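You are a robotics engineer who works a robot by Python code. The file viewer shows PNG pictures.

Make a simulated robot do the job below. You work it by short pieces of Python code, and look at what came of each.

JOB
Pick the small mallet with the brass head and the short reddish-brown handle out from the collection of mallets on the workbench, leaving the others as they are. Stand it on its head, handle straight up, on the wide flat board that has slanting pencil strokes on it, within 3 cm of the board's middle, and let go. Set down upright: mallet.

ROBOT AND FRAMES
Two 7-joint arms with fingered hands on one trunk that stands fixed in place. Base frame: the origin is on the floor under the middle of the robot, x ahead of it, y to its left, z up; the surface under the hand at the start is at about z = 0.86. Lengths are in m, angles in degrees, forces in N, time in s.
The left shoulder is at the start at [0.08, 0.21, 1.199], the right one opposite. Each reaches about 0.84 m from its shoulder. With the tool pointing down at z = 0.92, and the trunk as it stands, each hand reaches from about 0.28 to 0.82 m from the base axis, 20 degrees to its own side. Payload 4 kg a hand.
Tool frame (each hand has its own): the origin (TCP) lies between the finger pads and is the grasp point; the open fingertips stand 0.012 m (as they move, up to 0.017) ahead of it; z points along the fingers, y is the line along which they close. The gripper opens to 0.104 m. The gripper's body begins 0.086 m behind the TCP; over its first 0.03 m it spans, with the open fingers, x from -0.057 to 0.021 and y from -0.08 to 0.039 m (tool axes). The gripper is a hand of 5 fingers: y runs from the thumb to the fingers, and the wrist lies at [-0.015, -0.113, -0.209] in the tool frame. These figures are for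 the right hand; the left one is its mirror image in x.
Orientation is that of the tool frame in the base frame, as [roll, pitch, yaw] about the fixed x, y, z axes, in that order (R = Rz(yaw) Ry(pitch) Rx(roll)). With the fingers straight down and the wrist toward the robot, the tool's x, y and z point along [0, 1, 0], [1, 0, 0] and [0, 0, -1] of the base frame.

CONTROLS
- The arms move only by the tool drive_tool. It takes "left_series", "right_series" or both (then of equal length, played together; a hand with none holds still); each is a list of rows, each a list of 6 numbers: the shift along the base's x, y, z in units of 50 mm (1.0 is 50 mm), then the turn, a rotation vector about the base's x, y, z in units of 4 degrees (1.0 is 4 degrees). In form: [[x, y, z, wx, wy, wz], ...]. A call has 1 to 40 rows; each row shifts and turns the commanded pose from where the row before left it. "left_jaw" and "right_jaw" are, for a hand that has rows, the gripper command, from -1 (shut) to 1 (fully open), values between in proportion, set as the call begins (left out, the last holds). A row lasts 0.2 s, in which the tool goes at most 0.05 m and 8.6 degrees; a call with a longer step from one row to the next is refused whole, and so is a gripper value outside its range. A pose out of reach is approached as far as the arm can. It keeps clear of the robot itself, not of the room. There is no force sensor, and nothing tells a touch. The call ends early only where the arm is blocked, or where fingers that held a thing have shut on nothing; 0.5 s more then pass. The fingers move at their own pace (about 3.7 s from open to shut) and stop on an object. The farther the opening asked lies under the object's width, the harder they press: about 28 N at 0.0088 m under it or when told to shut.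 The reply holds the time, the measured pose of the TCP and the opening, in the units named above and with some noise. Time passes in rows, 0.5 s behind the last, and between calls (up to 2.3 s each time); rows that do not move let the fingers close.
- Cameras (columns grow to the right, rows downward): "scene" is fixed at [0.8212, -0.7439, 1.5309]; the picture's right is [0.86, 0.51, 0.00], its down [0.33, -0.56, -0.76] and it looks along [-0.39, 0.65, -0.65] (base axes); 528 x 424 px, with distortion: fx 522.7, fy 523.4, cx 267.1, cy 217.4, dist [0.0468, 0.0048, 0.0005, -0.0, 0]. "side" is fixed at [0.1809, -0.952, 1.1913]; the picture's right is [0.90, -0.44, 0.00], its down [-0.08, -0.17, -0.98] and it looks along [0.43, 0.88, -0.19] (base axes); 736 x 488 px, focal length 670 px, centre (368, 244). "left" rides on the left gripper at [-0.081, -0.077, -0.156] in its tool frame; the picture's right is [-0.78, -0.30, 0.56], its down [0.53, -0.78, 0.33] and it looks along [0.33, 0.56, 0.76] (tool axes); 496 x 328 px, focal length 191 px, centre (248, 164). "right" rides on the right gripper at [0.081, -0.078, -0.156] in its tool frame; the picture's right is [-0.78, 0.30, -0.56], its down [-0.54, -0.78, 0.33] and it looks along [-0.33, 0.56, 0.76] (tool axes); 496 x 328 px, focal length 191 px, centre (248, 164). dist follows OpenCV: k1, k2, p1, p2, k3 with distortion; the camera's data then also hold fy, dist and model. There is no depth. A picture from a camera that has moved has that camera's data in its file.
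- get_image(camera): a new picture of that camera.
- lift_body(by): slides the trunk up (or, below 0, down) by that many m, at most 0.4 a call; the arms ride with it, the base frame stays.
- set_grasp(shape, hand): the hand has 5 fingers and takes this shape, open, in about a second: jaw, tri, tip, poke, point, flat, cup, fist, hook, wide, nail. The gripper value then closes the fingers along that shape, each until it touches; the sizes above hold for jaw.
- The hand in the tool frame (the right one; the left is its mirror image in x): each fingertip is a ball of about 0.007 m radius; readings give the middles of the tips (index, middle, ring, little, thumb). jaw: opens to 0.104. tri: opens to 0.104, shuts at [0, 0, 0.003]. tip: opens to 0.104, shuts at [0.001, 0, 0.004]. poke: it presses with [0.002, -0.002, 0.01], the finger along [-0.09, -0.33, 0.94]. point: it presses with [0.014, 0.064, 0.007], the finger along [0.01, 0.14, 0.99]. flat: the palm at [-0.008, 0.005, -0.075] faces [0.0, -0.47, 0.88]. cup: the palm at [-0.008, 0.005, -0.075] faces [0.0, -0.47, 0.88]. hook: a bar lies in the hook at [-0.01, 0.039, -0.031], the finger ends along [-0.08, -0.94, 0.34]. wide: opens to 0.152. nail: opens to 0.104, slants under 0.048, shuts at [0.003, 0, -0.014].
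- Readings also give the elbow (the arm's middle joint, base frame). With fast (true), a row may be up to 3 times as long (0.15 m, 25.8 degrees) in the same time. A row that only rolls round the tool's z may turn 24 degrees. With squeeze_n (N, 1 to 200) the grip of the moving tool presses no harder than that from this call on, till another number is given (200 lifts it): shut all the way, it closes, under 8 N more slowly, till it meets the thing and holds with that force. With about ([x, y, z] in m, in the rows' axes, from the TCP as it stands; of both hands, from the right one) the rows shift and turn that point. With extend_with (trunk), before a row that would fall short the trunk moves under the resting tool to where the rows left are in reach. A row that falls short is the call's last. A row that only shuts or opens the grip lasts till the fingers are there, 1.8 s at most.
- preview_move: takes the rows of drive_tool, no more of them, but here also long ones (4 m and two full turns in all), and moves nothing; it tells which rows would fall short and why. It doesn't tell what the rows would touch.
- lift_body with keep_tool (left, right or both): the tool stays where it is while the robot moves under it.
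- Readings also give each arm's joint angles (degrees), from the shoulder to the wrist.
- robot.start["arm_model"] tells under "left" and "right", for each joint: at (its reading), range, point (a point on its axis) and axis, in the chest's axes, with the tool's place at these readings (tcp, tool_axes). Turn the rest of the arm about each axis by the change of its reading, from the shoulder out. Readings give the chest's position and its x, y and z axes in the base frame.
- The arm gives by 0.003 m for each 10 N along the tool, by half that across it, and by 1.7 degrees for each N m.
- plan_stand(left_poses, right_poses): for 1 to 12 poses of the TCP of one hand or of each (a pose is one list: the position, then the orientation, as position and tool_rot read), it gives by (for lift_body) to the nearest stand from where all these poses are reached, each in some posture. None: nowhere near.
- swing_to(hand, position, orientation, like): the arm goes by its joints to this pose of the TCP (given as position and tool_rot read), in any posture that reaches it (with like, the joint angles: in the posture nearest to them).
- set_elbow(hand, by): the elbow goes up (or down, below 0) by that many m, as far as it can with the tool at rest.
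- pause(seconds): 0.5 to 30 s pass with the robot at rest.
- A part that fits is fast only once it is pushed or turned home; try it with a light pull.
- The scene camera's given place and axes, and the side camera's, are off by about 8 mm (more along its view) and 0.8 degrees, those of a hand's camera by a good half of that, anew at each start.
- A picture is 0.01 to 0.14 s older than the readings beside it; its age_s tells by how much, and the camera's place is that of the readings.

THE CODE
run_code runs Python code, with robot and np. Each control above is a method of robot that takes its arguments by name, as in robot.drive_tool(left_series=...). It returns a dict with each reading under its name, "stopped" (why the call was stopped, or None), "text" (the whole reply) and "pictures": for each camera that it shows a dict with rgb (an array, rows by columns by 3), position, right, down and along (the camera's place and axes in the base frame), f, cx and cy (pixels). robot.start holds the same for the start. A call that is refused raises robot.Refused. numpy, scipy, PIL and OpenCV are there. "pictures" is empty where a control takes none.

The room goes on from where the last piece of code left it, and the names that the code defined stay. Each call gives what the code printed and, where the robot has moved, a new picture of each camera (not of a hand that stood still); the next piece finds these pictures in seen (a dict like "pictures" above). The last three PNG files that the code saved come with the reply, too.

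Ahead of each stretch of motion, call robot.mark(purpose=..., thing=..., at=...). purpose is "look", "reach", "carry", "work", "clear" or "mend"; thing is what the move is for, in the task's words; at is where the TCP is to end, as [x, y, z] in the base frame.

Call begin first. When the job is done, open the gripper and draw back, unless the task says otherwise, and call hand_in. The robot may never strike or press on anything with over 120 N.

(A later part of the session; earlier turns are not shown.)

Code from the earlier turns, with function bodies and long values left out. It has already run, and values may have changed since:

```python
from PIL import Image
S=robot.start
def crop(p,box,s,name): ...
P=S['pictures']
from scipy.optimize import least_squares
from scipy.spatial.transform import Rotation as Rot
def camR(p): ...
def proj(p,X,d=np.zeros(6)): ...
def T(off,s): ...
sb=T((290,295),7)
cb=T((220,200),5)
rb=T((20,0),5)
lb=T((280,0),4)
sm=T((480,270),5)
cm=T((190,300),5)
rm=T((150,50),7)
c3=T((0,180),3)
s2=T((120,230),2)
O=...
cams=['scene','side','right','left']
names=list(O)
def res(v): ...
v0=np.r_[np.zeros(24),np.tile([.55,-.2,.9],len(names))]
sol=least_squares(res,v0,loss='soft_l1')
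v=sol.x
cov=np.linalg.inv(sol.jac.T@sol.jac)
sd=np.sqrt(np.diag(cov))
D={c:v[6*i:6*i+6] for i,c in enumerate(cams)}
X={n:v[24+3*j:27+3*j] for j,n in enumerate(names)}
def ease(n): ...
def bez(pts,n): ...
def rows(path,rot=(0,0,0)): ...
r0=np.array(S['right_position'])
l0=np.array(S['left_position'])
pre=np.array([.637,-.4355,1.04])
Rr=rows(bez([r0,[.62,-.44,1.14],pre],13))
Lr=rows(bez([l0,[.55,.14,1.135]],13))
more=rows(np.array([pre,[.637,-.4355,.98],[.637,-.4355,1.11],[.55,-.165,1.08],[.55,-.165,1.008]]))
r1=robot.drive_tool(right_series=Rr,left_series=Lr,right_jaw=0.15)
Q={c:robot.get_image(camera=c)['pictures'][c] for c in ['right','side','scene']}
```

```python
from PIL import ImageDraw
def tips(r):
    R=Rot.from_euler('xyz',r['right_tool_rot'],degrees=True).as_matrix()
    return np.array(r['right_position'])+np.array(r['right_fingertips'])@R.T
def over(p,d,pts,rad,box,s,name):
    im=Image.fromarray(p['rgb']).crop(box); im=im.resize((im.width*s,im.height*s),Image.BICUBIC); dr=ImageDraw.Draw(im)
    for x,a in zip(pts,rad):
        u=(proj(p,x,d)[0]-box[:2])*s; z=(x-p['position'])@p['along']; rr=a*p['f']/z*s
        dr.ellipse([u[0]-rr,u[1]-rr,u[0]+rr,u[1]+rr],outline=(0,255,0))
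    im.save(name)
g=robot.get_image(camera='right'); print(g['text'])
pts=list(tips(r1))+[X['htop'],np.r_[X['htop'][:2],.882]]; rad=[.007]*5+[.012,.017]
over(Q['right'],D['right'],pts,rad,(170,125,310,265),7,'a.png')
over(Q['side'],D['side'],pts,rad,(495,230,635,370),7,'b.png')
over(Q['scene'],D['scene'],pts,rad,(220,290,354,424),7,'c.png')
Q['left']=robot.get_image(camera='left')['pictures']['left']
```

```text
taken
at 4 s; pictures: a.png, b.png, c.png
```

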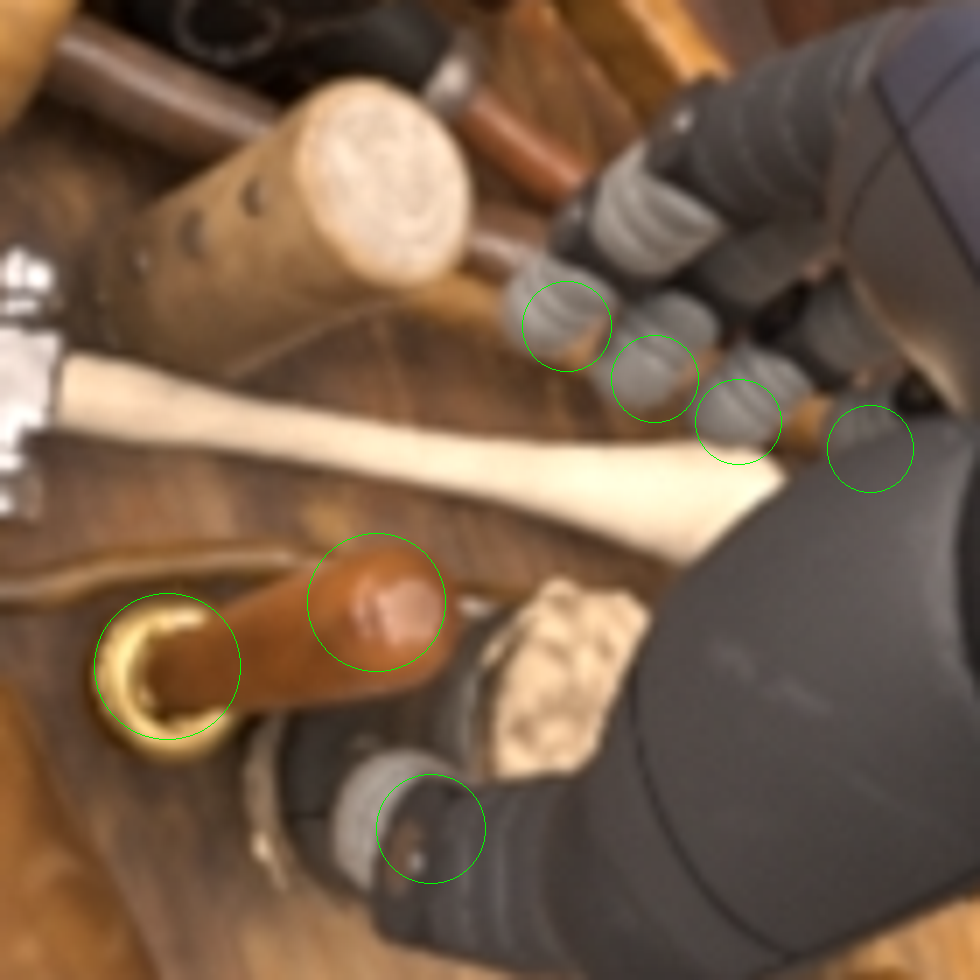

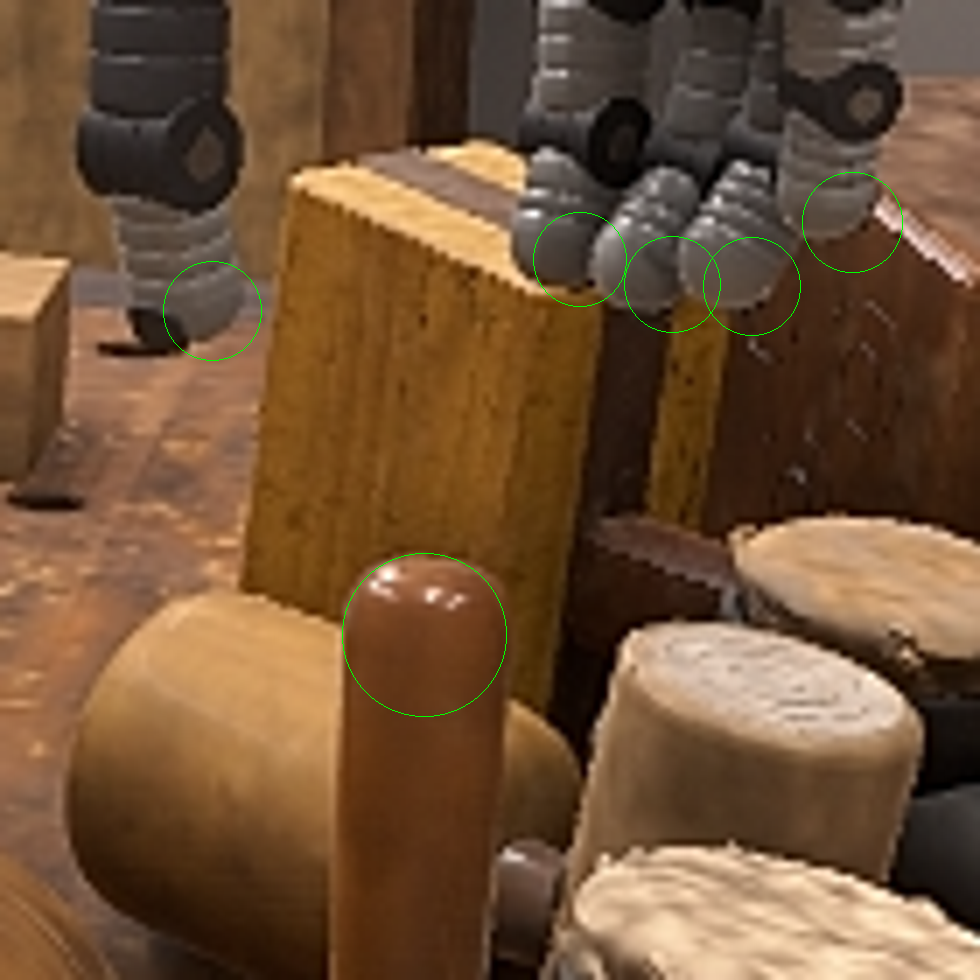

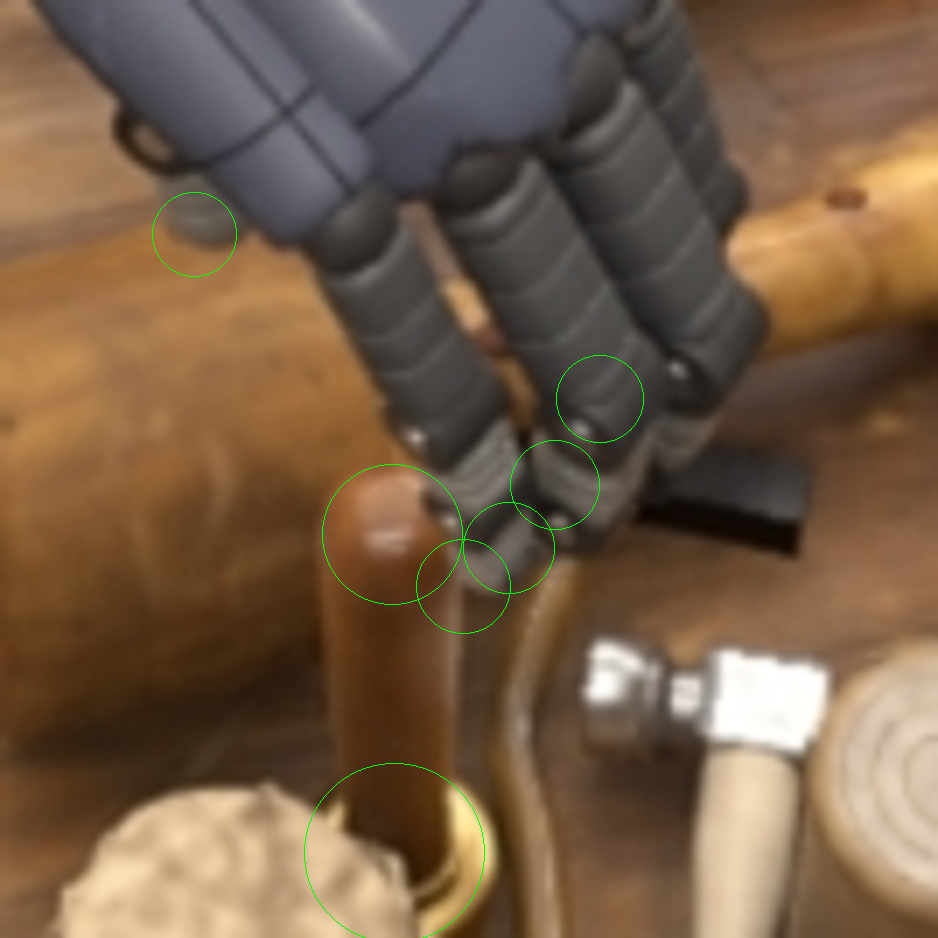

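```python
print(g.keys())
cp=np.array([robot.get_image(camera='right')['pictures']['right']['position'] for _ in range(5)]); print(cp)
Rt=Rot.from_euler('xyz',r1['right_tool_rot'],degrees=True).as_matrix()
tc=cp.mean(0)-Rt@np.array([.081,-.078,-.156]); print('tcp from camera',tc, 'start',P['right']['position']-Rt@np.array([.081,-.078,-.156]))
r3=T((0,0),3); r7=T((170,125),7); s7=T((495,230),7); c7=T((220,290),7)
PP=dict(P); PP['right2']=Q['right']; ci=dict(scene=0,side=1,right=2,left=3,right2=2)
O['dog4']['right2']=r3(169,139); O['spiral']['right2']=r7(385,180); O['black']['right2']=r3(660,325)
O['htop']=dict(right2=r7(388,618),side=s7(425,636),scene=c7(391,538),right=rm(520,358))
O['B']['right2']=r3(68,823); O['Bb']['right2']=r3(91,815)
for i,(a,b,c) in enumerate(zip([(296,406),(280,454),(347,515),(322,587),(387,627)],[(424,562),(486,582),(592,549),(691,586),(799,541)],[(840,104),(753,92),(675,162),(567,138),(504,191)])):
    O['k%d'%i]=dict(right2=r3(*a),left=lb(*b),scene=cm(*c))
for i,(a,b,c) in enumerate(zip([(390,38),(537,166),(577,98)],[(150,349),(270,258),(182,213)],[(1376,330),(1352,457),(1508,497)])):
    O['y%d'%i]=dict(right2=r3(*a),left=lb(*b),scene=c3(*c))
tp=tc+np.array(r1['right_fingertips'])@Rt.T
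F=[('right2',0,r7(553,305)),('right2',1,r7(638,370)),('right2',2,r7(730,405)),
   ('side',0,s7(560,240)),('side',1,s7(642,266)),('side',2,s7(732,262)),('side',3,s7(828,192)),('side',4,s7(195,292)),('scene',4,c7(200,205)),('scene',3,c7(480,548))]
names=list(O)
def res(v):
    r=[]
    for i in range(4):
        k=1 if i<2 else .55
        r+=list(v[6*i:6*i+3]/(np.array([.005,.005,.008])*k))+list(v[6*i+3:6*i+6]/(np.radians(.55)*k))
    for j,n in enumerate(names):
        for c,uv in O[n].items():
            i=ci[c]; r+=list((proj(PP[c],v[24+3*j:27+3*j],v[6*i:6*i+6])[0]-uv)/.5)
    for c,k,uv in F:
        i=ci[c]; r+=list((proj(PP[c],tp[k],v[6*i:6*i+6])[0]-uv)/sig)
    return np.array(r)
for sig in (100,1.5):
    v0=np.r_[np.concatenate([D[c] for c in cams]),np.concatenate([X.get(n,[.65,-.3,.9]) for n in names])]
    sol=least_squares(res,v0,loss='soft_l1',f_scale=2,x_scale=.01); v=sol.x
    sd=np.sqrt(np.diag(np.linalg.inv(sol.jac.T@sol.jac)))
    D={c:v[6*i:6*i+6] for c,i in ci.items()}; X={n:v[24+3*j:27+3*j] for j,n in enumerate(names)}
    for c in cams: print(c,D[c][:3],np.degrees(D[c][3:]))
    for n in ['htop','grey','spiral','dog1','dog4','Bb','B']:
        j=names.index(n); print(n,X[n],sd[24+3*j:27+3*j],{c:np.round(proj(PP[c],X[n],D[c])[0]-uv,1).tolist() for c,uv in O[n].items()})
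    print('board',np.mean([X[k] for k in 'ABCD'],0))
    print([(c,k,np.round(proj(PP[c],tp[k],D[c])[0]-uv,1).tolist()) for c,k,uv in F])
```

```text
dict_keys(['stopped', 'text', 'taken', 'pictures'])
[[ 0.5593 -0.3516  1.197 ]
 [ 0.5593 -0.3516  1.197 ]
 [ 0.5593 -0.3516  1.197 ]
 [ 0.5593 -0.3516  1.197 ]
 [ 0.5593 -0.3516  1.197 ]]
tcp from camera [ 0.6369 -0.4322  1.0406] start [ 0.3349 -0.4874  1.1855]
scene [-0.0012  0.0042  0.0024] [-0.0849 -1.094   0.7881]
side [-0.006  -0.0036  0.0026] [-0.2589 -0.0952 -0.1889]
right [ 0.0004 -0.0015  0.0056] [-0.1993  0.108  -0.2553]
left [ 0.0001  0.0004 -0.0037] [0.2273 0.2226 0.8216]
htop [ 0.6345 -0.4395  0.9872] [0.0023 0.0021 0.0026] {'right2': [-0.3, -0.0], 'side': [0.2, -0.2], 'scene': [0.0, 0.0], 'right': [0.1, 0.6]}
grey [ 0.6444 -0.5069  0.9596] [0.0027 0.0024 0.0028] {'side': [0.1, -0.1], 'right': [-0.3, 0.2]}
spiral [ 0.7287 -0.4147  0.9589] [0.0023 0.0022 0.0028] {'scene': [-0.3, -0.2], 'side': [0.1, -0.1], 'right': [-0.0, 0.0], 'left': [-0.8, 0.1], 'right2': [0.8, 0.7]}
dog1 [ 0.4247 -0.4771  0.8642] [0.0026 0.0025 0.003 ] {'scene': [0.1, -0.0], 'right': [0.1, 0.2]}
dog4 [ 0.7772 -0.1274  0.8644] [0.0026 0.0025 0.0034] {'right': [0.2, 0.4], 'left': [0.6, -0.1], 'scene': [0.4, -0.0], 'right2': [-0.4, -0.1]}
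Bb [ 0.516  -0.3027  0.8643] [0.0024 0.0024 0.0028] {'side': [-0.2, -0.4], 'scene': [-0.2, 0.4], 'right': [-0.4, 0.3], 'right2': [0.1, -0.2]}
B [ 0.5163 -0.3034  0.8921] [0.0024 0.0023 0.0028] {'side': [-0.2, 0.0], 'scene': [0.1, -0.0], 'right': [0.1, -0.1], 'right2': [0.0, -0.0]}
board [ 0.5481 -0.1696  0.8922]
[('right2', 0, [1.0, 0.1]), ('right2', 1, [1.3, -1.7]), ('right2', 2, [-0.0, -0.6]), ('side', 0, [3.6, 2.3]), ('side', 1, [5.1, 2.1]), ('side', 2, [3.6, 3.0]), ('side', 3, [4.1, 3.9]), ('side', 4, [3.6, 2.8]), ('scene', 4, [4.2, 4.7]), ('scene', 3, [3.5, 5.7])]
scene [0.002  0.0088 0.0011] [-0.0772 -1.1536  0.8233]
side [-0.0023 -0.0014  0.0026] [-0.3079 -0.0676 -0.171 ]
right [ 0.0013 -0.0026  0.0104] [-0.2092  0.1055 -0.2721]
left [ 0.0017 -0.0014  0.0002] [0.3257 0.2518 0.7268]
htop [ 0.6384 -0.4413  0.9842] [0.0008 0.0008 0.0008] {'right2': [-0.3, -0.1], 'side': [0.2, -0.2], 'scene': [-0.1, -0.0], 'right': [0.1, 0.6]}
grey [ 0.6483 -0.5087  0.9566] [0.0015 0.0014 0.0011] {'side': [0.1, -0.1], 'right': [-0.2, 0.2]}
spiral [ 0.7327 -0.4166  0.9558] [0.0008 0.0008 0.0009] {'scene': [-0.4, -0.2], 'side': [0.1, -0.1], 'right': [-0.0, 0.0], 'left': [-0.9, 0.1], 'right2': [0.8, 0.6]}
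dog1 [ 0.4283 -0.479   0.8611] [0.0014 0.0014 0.0017] {'scene': [0.1, -0.1], 'right': [0.1, 0.2]}
dog4 [ 0.7811 -0.1289  0.8611] [0.0014 0.0015 0.002 ] {'right': [0.2, 0.4], 'left': [0.6, -0.1], 'scene': [0.4, -0.0], 'right2': [-0.3, -0.1]}
Bb [ 0.5197 -0.3044  0.8611] [0.0011 0.0012 0.0012] {'side': [-0.2, -0.4], 'scene': [-0.3, 0.4], 'right': [-0.4, 0.3], 'right2': [0.1, -0.2]}
B [ 0.52   -0.3051  0.889 ] [0.001  0.0011 0.0011] {'side': [-0.2, 0.0], 'scene': [0.0, -0.1], 'right': [0.1, -0.0], 'right2': [0.1, -0.0]}
board [ 0.5518 -0.1712  0.889 ]
[('right2', 0, [0.2, 1.2]), ('right2', 1, [0.8, -0.5]), ('right2', 2, [-0.3, 0.7]), ('side', 0, [-0.3, -0.4]), ('side', 1, [1.1, -0.7]), ('side', 2, [-0.4, 0.1]), ('side', 3, [-0.0, 1.0]), ('side', 4, [-0.4, -0.1]), ('scene', 4, [2.0, 0.5]), ('scene', 3, [0.9, 0.9])]
at 4 s; pictures: none, as the robot has not moved
```

```python
for t in (tc,np.array(r1['right_position']),np.array([.636,-.435,1.0403])):
    tp=t+np.array(r1['right_fingertips'])@Rt.T; sig=1.5
    v=least_squares(res,v,loss='soft_l1',f_scale=2,x_scale=.01).x
    D={c:v[6*i:6*i+6] for c,i in ci.items()}; X={n:v[24+3*j:27+3*j] for j,n in enumerate(names)}
    print(t,'rel',X['htop']-t,'board rel',np.mean([X[k] for k in 'ABCD'],0)-t,(res(v)**2).sum())
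def onz(p,d,uv,z):
    s=least_squares(lambda x:proj(p,np.r_[x,z],d)[0]-uv,[.6,-.4]); return np.r_[s.x,z]
print('grey rim',[onz(P['scene'],D['scene'],c7(*uv),.961) for uv in [(180,790),(270,790),(350,835),(405,880)]])
pts=list(tp)+[X['htop'],np.r_[X['htop'][:2],.879]]
over(Q['right'],D['right'],pts,rad,(170,125,310,265),7,'a.png')
over(Q['side'],D['side'],pts+[np.r_[X['htop'][:2],.861]],rad+[.002],(495,230,655,450),5,'b.png')
```

```text
[ 0.6369 -0.4322  1.0406] rel [ 0.0015 -0.0091 -0.0564] board rel [-0.085   0.261  -0.1516] 91.83230078659572
[ 0.6346 -0.4348  1.0403] rel [ 0.0018 -0.0088 -0.0565] board rel [-0.0848  0.2613 -0.1518] 93.53540603023431
[ 0.636  -0.435   1.0403] rel [ 0.0017 -0.0089 -0.0565] board rel [-0.085   0.2612 -0.1518] 95.09389280652297
grey rim [array([ 0.6236, -0.49  ,  0.961 ]), array([ 0.6366, -0.4825,  0.961 ]), array([ 0.6522, -0.4826,  0.961 ]), array([ 0.6639, -0.4848,  0.961 ])]
at 4 s; pictures: a.png, b.png
```

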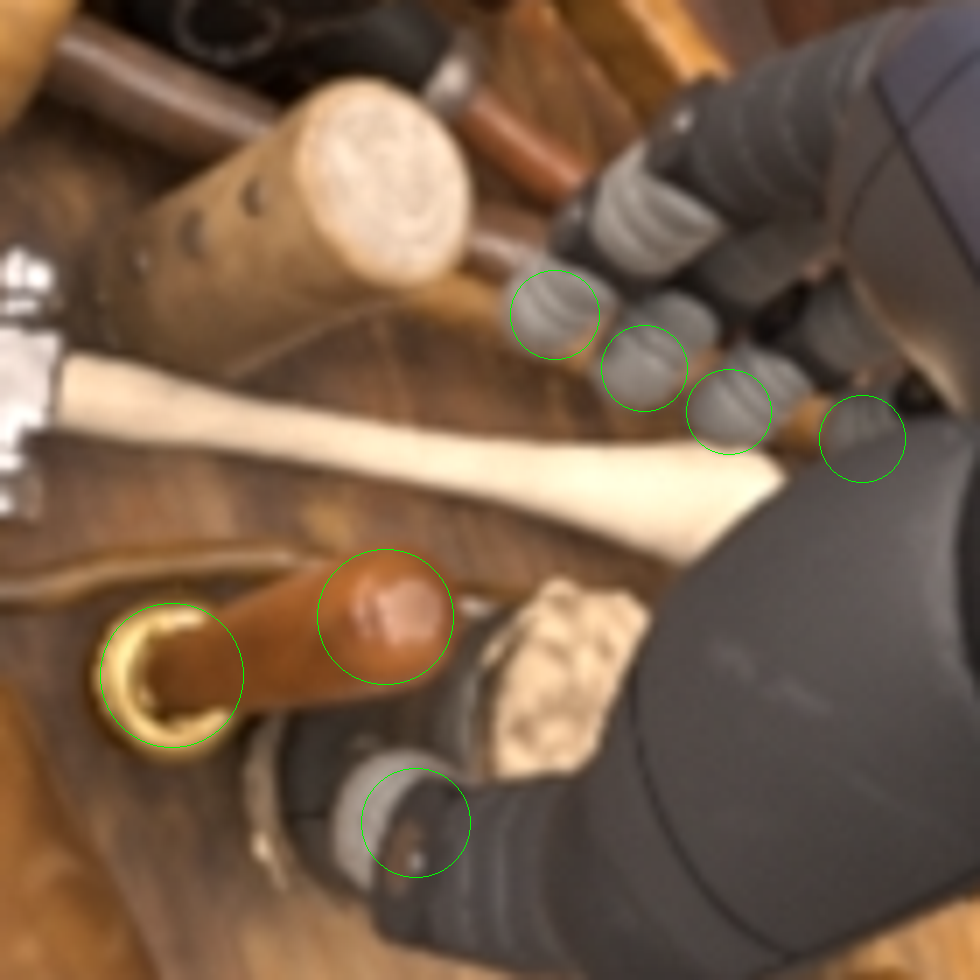

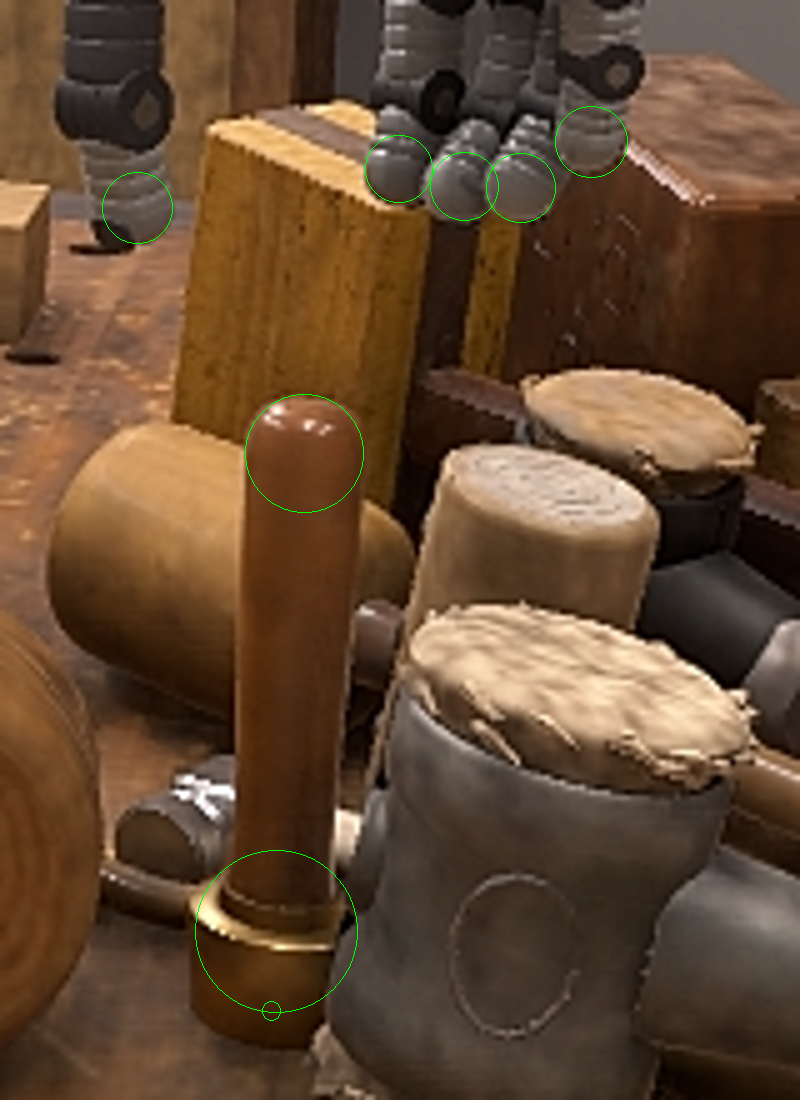

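```python
cur=np.array([.636,-.435,1.0403]); grasp=np.array([.6377,-.4418,.976])
robot.mark(purpose="reach",thing="small mallet with the brass head",at=grasp.tolist())
r2=robot.drive_tool(right_series=rows(bez([cur,[.6377,-.4418,1.015],grasp],5)),right_jaw=-0.1)
print(r2['text'])
Q2={c:robot.get_image(camera=c)['pictures'][c] for c in ['right','side','scene']}
print(Q2['right']['position'])
pts=list(tips(r2))+[X['htop'],np.r_[X['htop'][:2],.879]]
over(Q2['right'],D['right'],pts,rad,(170,125,310,265),7,'a.png')
over(Q2['side'],D['side'],pts,rad,(485,270,645,450),5,'b.png')
```

```text
time_s: 5.2
left_position: [0.5496, 0.142, 1.1357]
left_tool_rot: [-179.8, -0.2, 89.9]
left_grip_width: 0.1039
left_shape: jaw
left_fingertips: [[-0.0058, 0.0583, 0.0028], [0.011, 0.0588, 0.0032], [0.0282, 0.0601, -0.0007], [0.0432, 0.0574, -0.0184], [0.0004, -0.0588, 0.0025]]
left_joint angles: [17.6, 73.9, -34.1, 92.7, 33.0, -115.9, 32.0]
left_elbow: [0.349, 0.3094, 1.1]
right_position: [0.6385, -0.4416, 0.9769]
right_tool_rot: [-179.9, -0.2, 89.9]
right_grip_width: 0.0465
right_shape: jaw
right_fingertips: [[0.0057, 0.0308, 0.0042], [-0.0114, 0.0302, 0.0039], [-0.0271, 0.0306, 0.0001], [-0.0433, 0.0331, -0.012], [-0.0001, -0.0316, 0.0027]]
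right_joint angles: [53.7, 72.6, -59.0, 58.1, 61.1, -68.2, -5.0]
right_elbow: [0.2335, -0.4481, 1.0983]
right joints allow a turn about the tool's z of: [110.0, -50.0]
trunk travel left (down, up): [-0.574, 0.266]
chest position: [0.0042, -0.001, 1.2]
chest axes: [[1.0, 0.0, -0.0031], [0.0, 1.0, 0.0009], [0.0031, -0.0009, 1.0]]
[ 0.5626 -0.3585  1.133 ]
at 5 s; pictures: scene, right, side, a.png, b.png
```

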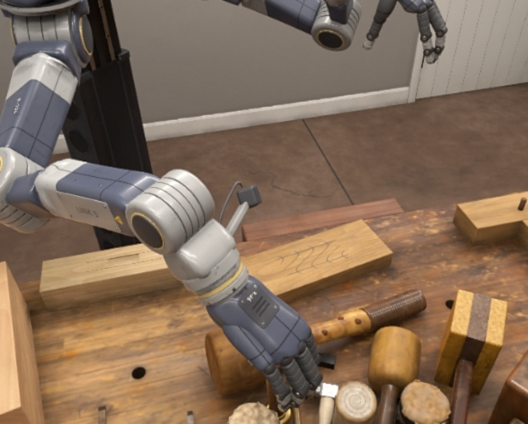

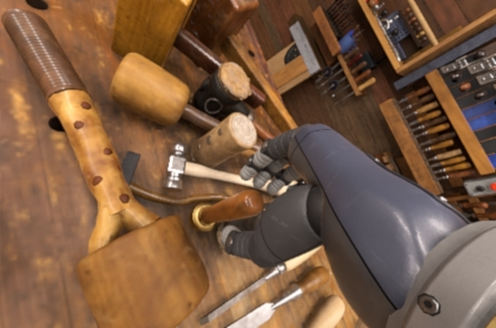

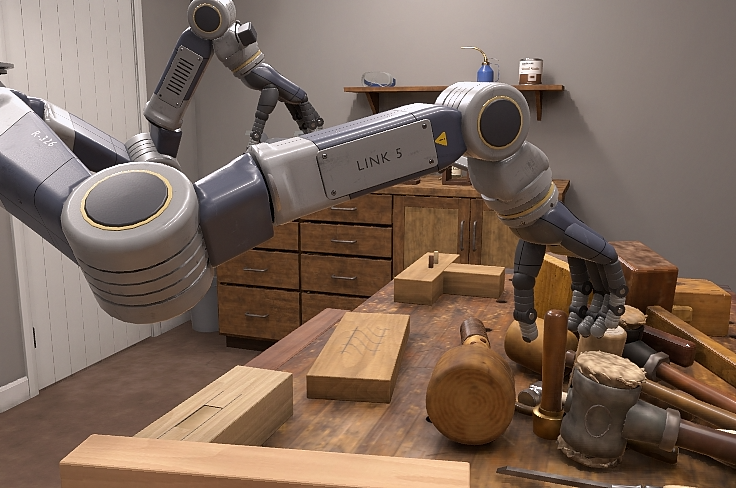

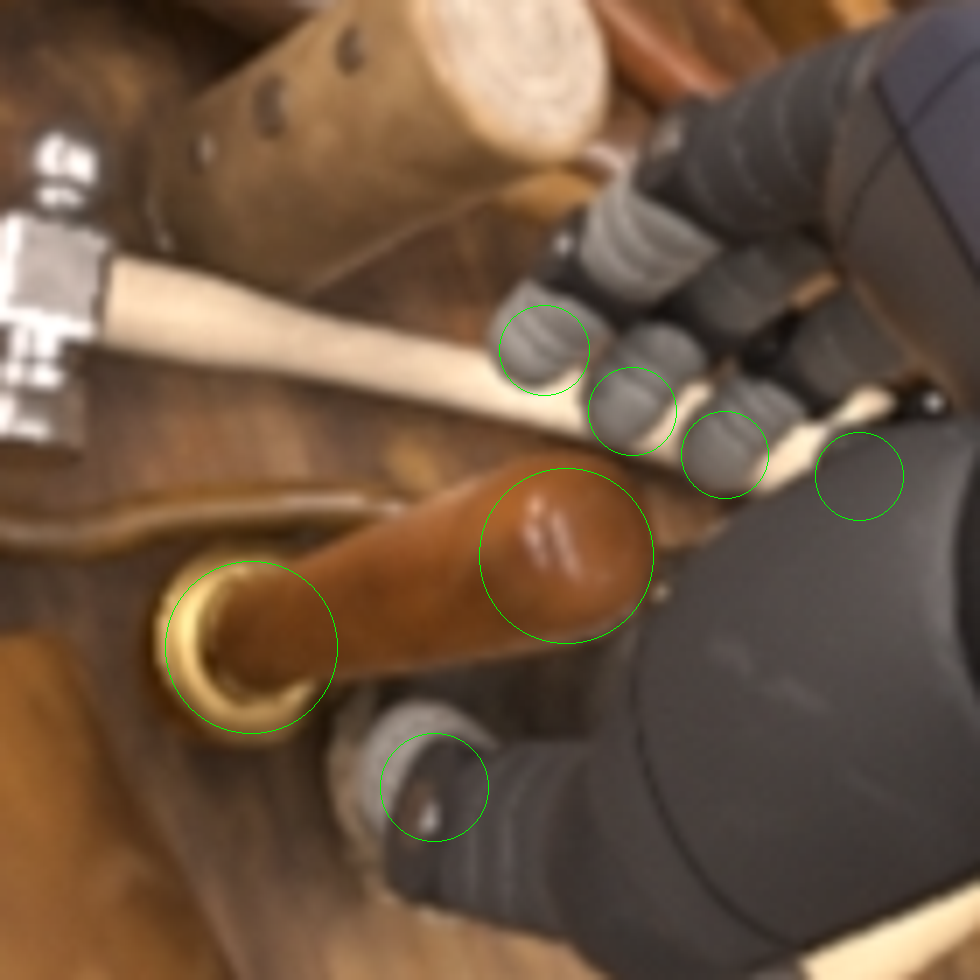

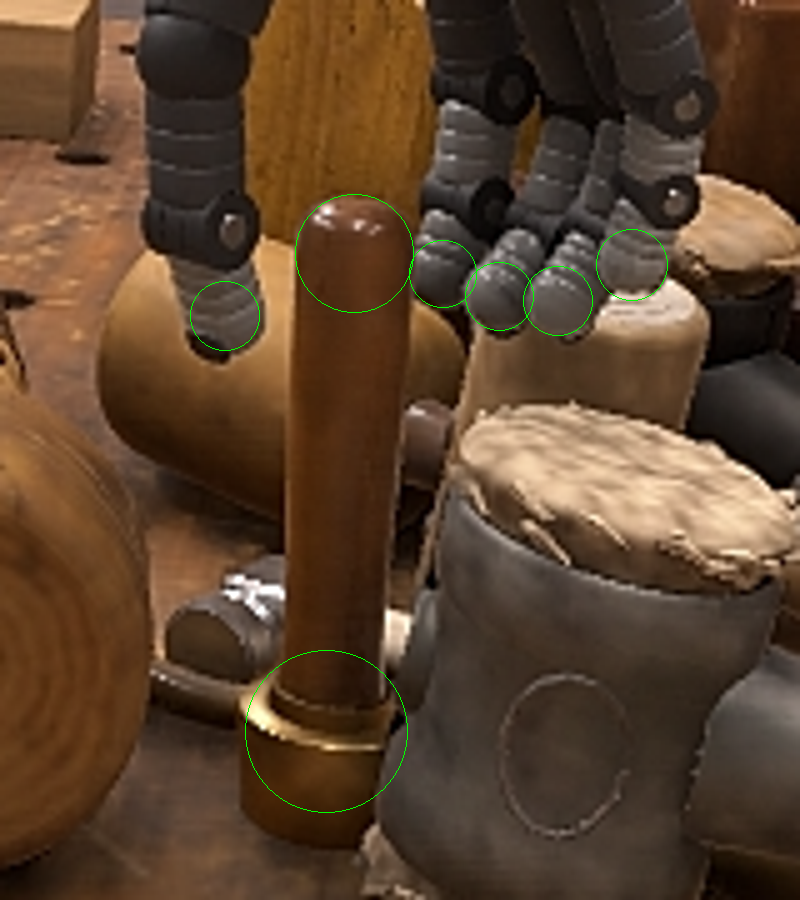

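```python
r3_=robot.drive_tool(right_series=[[0]*6],right_jaw=-1,squeeze_n=18)
print(r3_['stopped']); print('\n'.join(l for l in r3_['text'].split('\n') if not l.startswith('left')))
Q3={c:robot.get_image(camera=c)['pictures'][c] for c in ['right','side','scene']}
pts=list(tips(r3_))+[X['htop'],np.r_[X['htop'][:2],.879]]
over(Q3['right'],D['right'],pts,rad,(170,125,310,265),7,'a.png')
over(Q3['side'],D['side'],pts,rad,(485,270,645,450),5,'b.png')
```

```text
None
time_s: 7.3
right_position: [0.6378, -0.4403, 0.9762]
right_tool_rot: [-179.9, -0.2, 90.0]
right_grip_width: 0.0124
right_shape: jaw
right_fingertips: [[0.0047, 0.0108, 0.0036], [-0.0125, 0.0145, 0.0033], [-0.0274, 0.0067, -0.0001], [-0.0426, 0.009, -0.0122], [0.0001, -0.0178, 0.0024]]
right_joint angles: [53.8, 72.5, -59.0, 58.5, 61.0, -68.2, -4.9]
right_elbow: [0.2298, -0.4518, 1.0982]
right joints allow a turn about the tool's z of: [110.0, -50.0]
trunk travel left (down, up): [-0.574, 0.266]
chest position: [0.0043, -0.0008, 1.2]
chest axes: [[1.0, 0.0001, -0.0032], [0.0, 1.0, 0.0007], [0.0032, -0.0007, 1.0]]
at 7 s; pictures: scene, right, side, a.png, b.png
```

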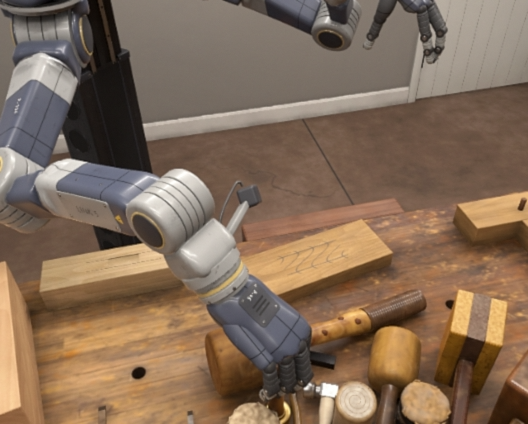

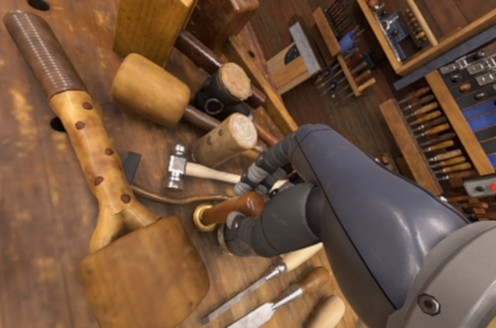

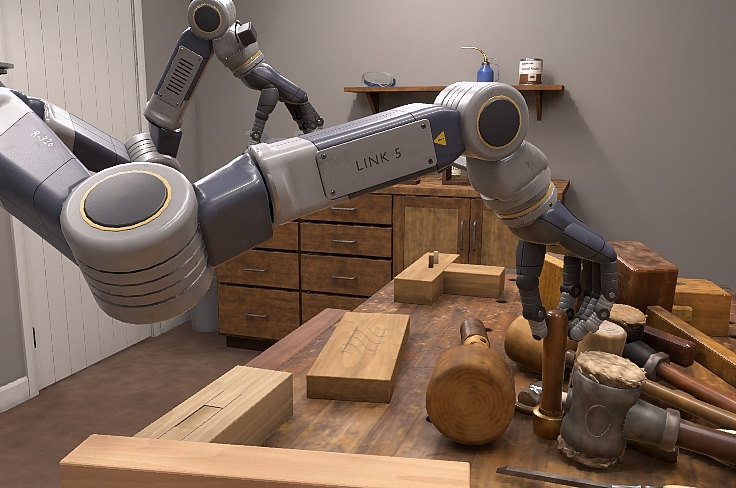

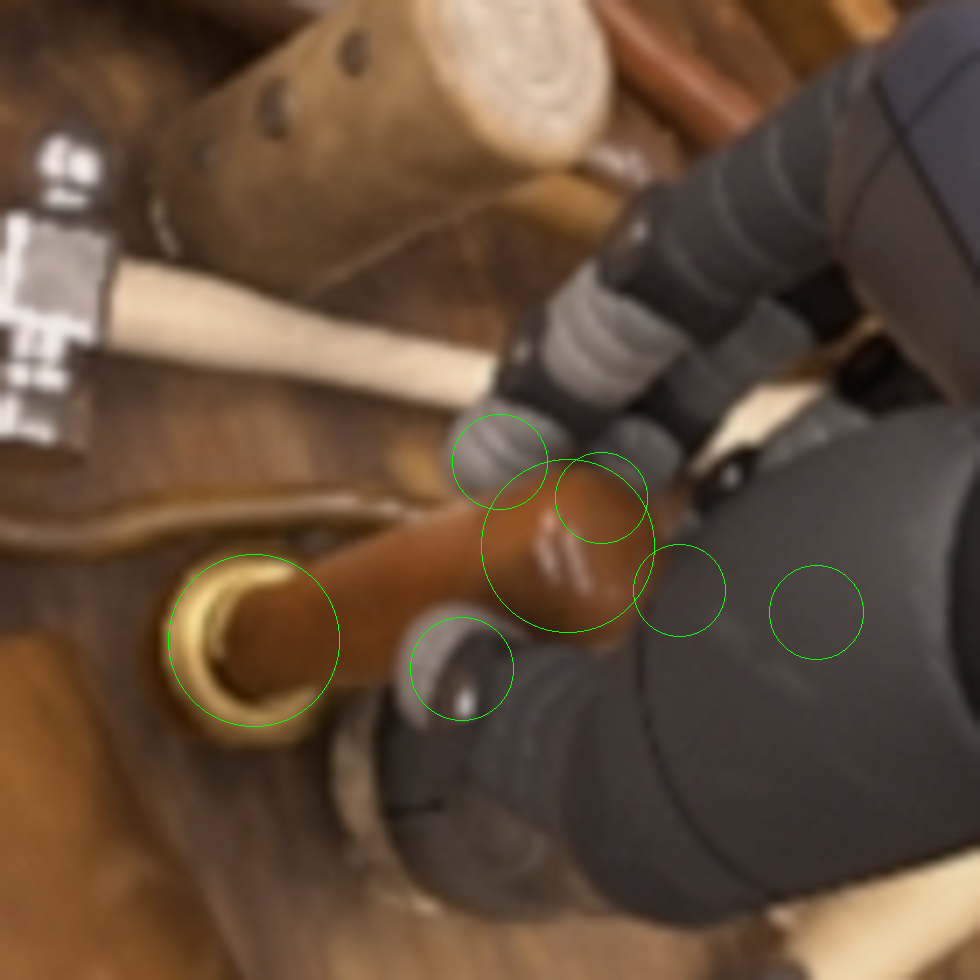

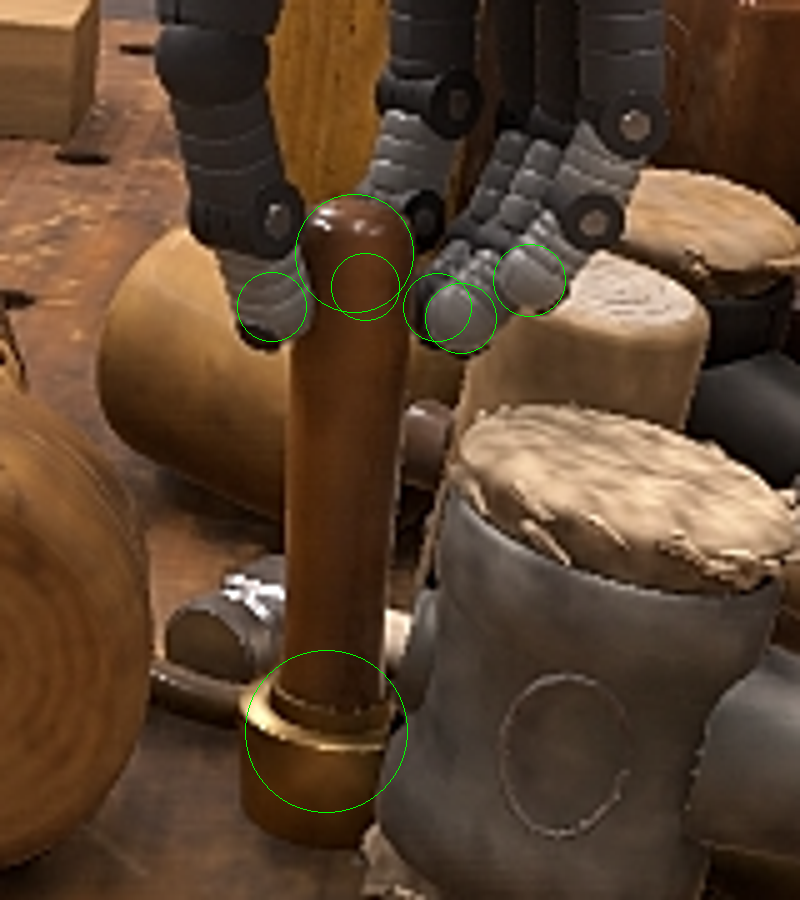

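```python
board=np.mean([X[k] for k in 'ABCD'],0); print(board)
place=np.array([board[0]+.001,board[1]+.002,.976+.028])
robot.mark(purpose="carry",thing="small mallet with the brass head",at=place.tolist())
up=grasp+[0,0,.115]
r4=robot.drive_tool(right_series=rows(bez([grasp,up],7)))
def show(r): print(r['stopped']); print('\n'.join(l for l in r['text'].split('\n') if not l.startswith('left')))
show(r4)
Q4={c:robot.get_image(camera=c)['pictures'][c] for c in ['right','side','scene']}
pts=list(tips(r4))+[X['htop']+up-grasp,np.r_[X['htop'][:2],.879]+up-grasp]
over(Q4['right'],D['right'],pts,rad,(170,125,310,265),7,'a.png')
over(Q4['side'],D['side'],pts,rad,(485,170,645,370),5,'b.png')
```

```text
[ 0.551  -0.1738  0.8885]
None
time_s: 9.1
right_position: [0.6371, -0.4417, 1.09]
right_tool_rot: [-179.9, -0.3, 89.9]
right_grip_width: 0.0111
right_shape: jaw
right_fingertips: [[0.0059, 0.0059, 0.0043], [-0.0112, 0.0148, 0.0043], [-0.0274, 0.0067, -0.0001], [-0.0426, 0.009, -0.0122], [-0.0003, -0.0155, 0.0022]]
right_joint angles: [51.6, 85.5, -54.0, 54.9, 66.3, -78.8, -4.0]
right_elbow: [0.2532, -0.4547, 1.1631]
right joints allow a turn about the tool's z of: [110.0, -50.0]
trunk travel left (down, up): [-0.574, 0.266]
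chest position: [0.0046, -0.0012, 1.2004]
chest axes: [[1.0, 0.0, -0.0035], [0.0, 1.0, 0.0011], [0.0035, -0.0011, 1.0]]
at 9 s; pictures: scene, right, side, a.png, b.png
```

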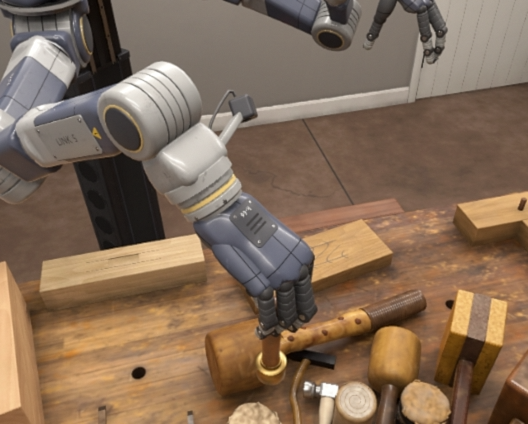

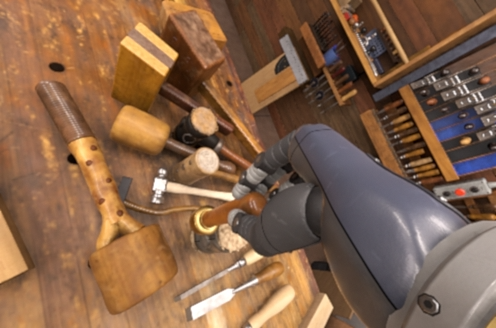

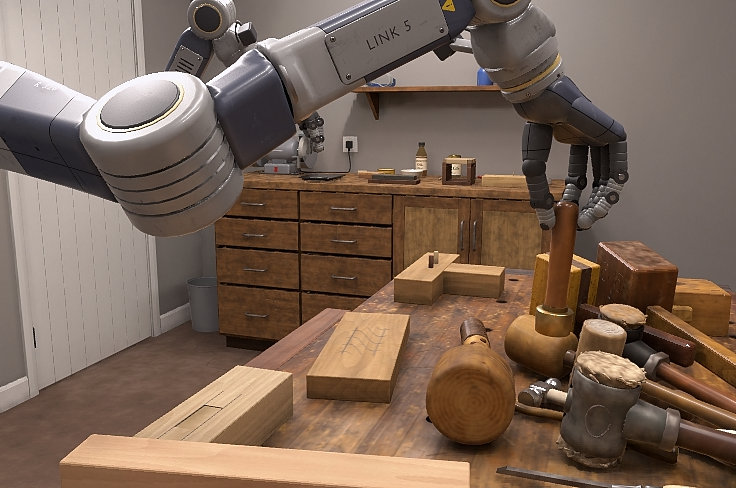

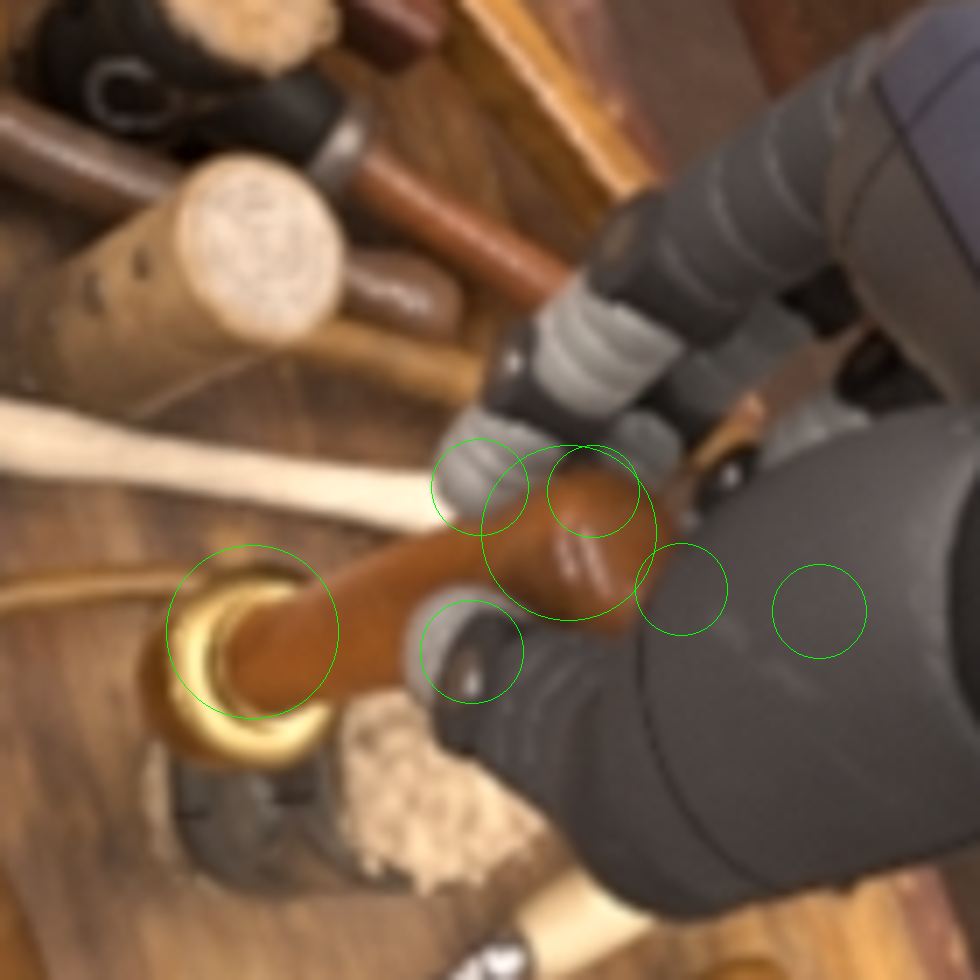

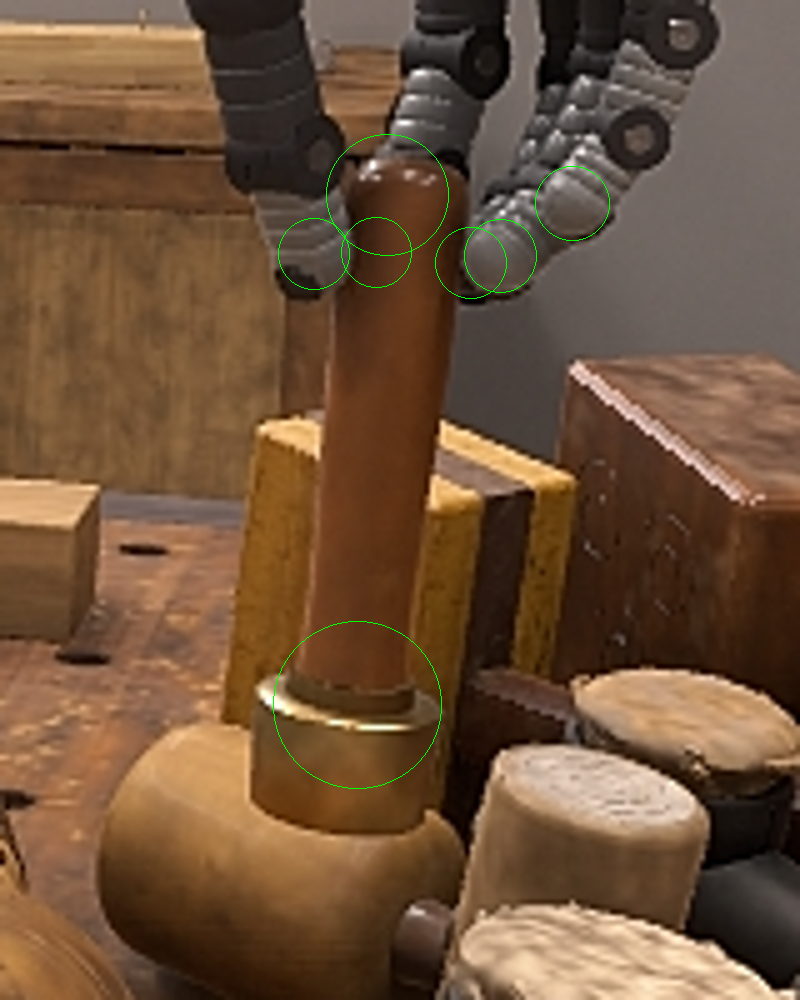

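```python
Q5={c:robot.get_image(camera=c)['pictures'][c] for c in ['right','side','scene']}
crop(Q5['right'],(170,150,290,260),8,'a.png')
crop(Q5['side'],(510,185,630,345),7,'b.png')
crop(Q5['scene'],(235,300,325,400),10,'c.png')
```

```text
at 9 s; pictures: a.png, b.png, c.png
```

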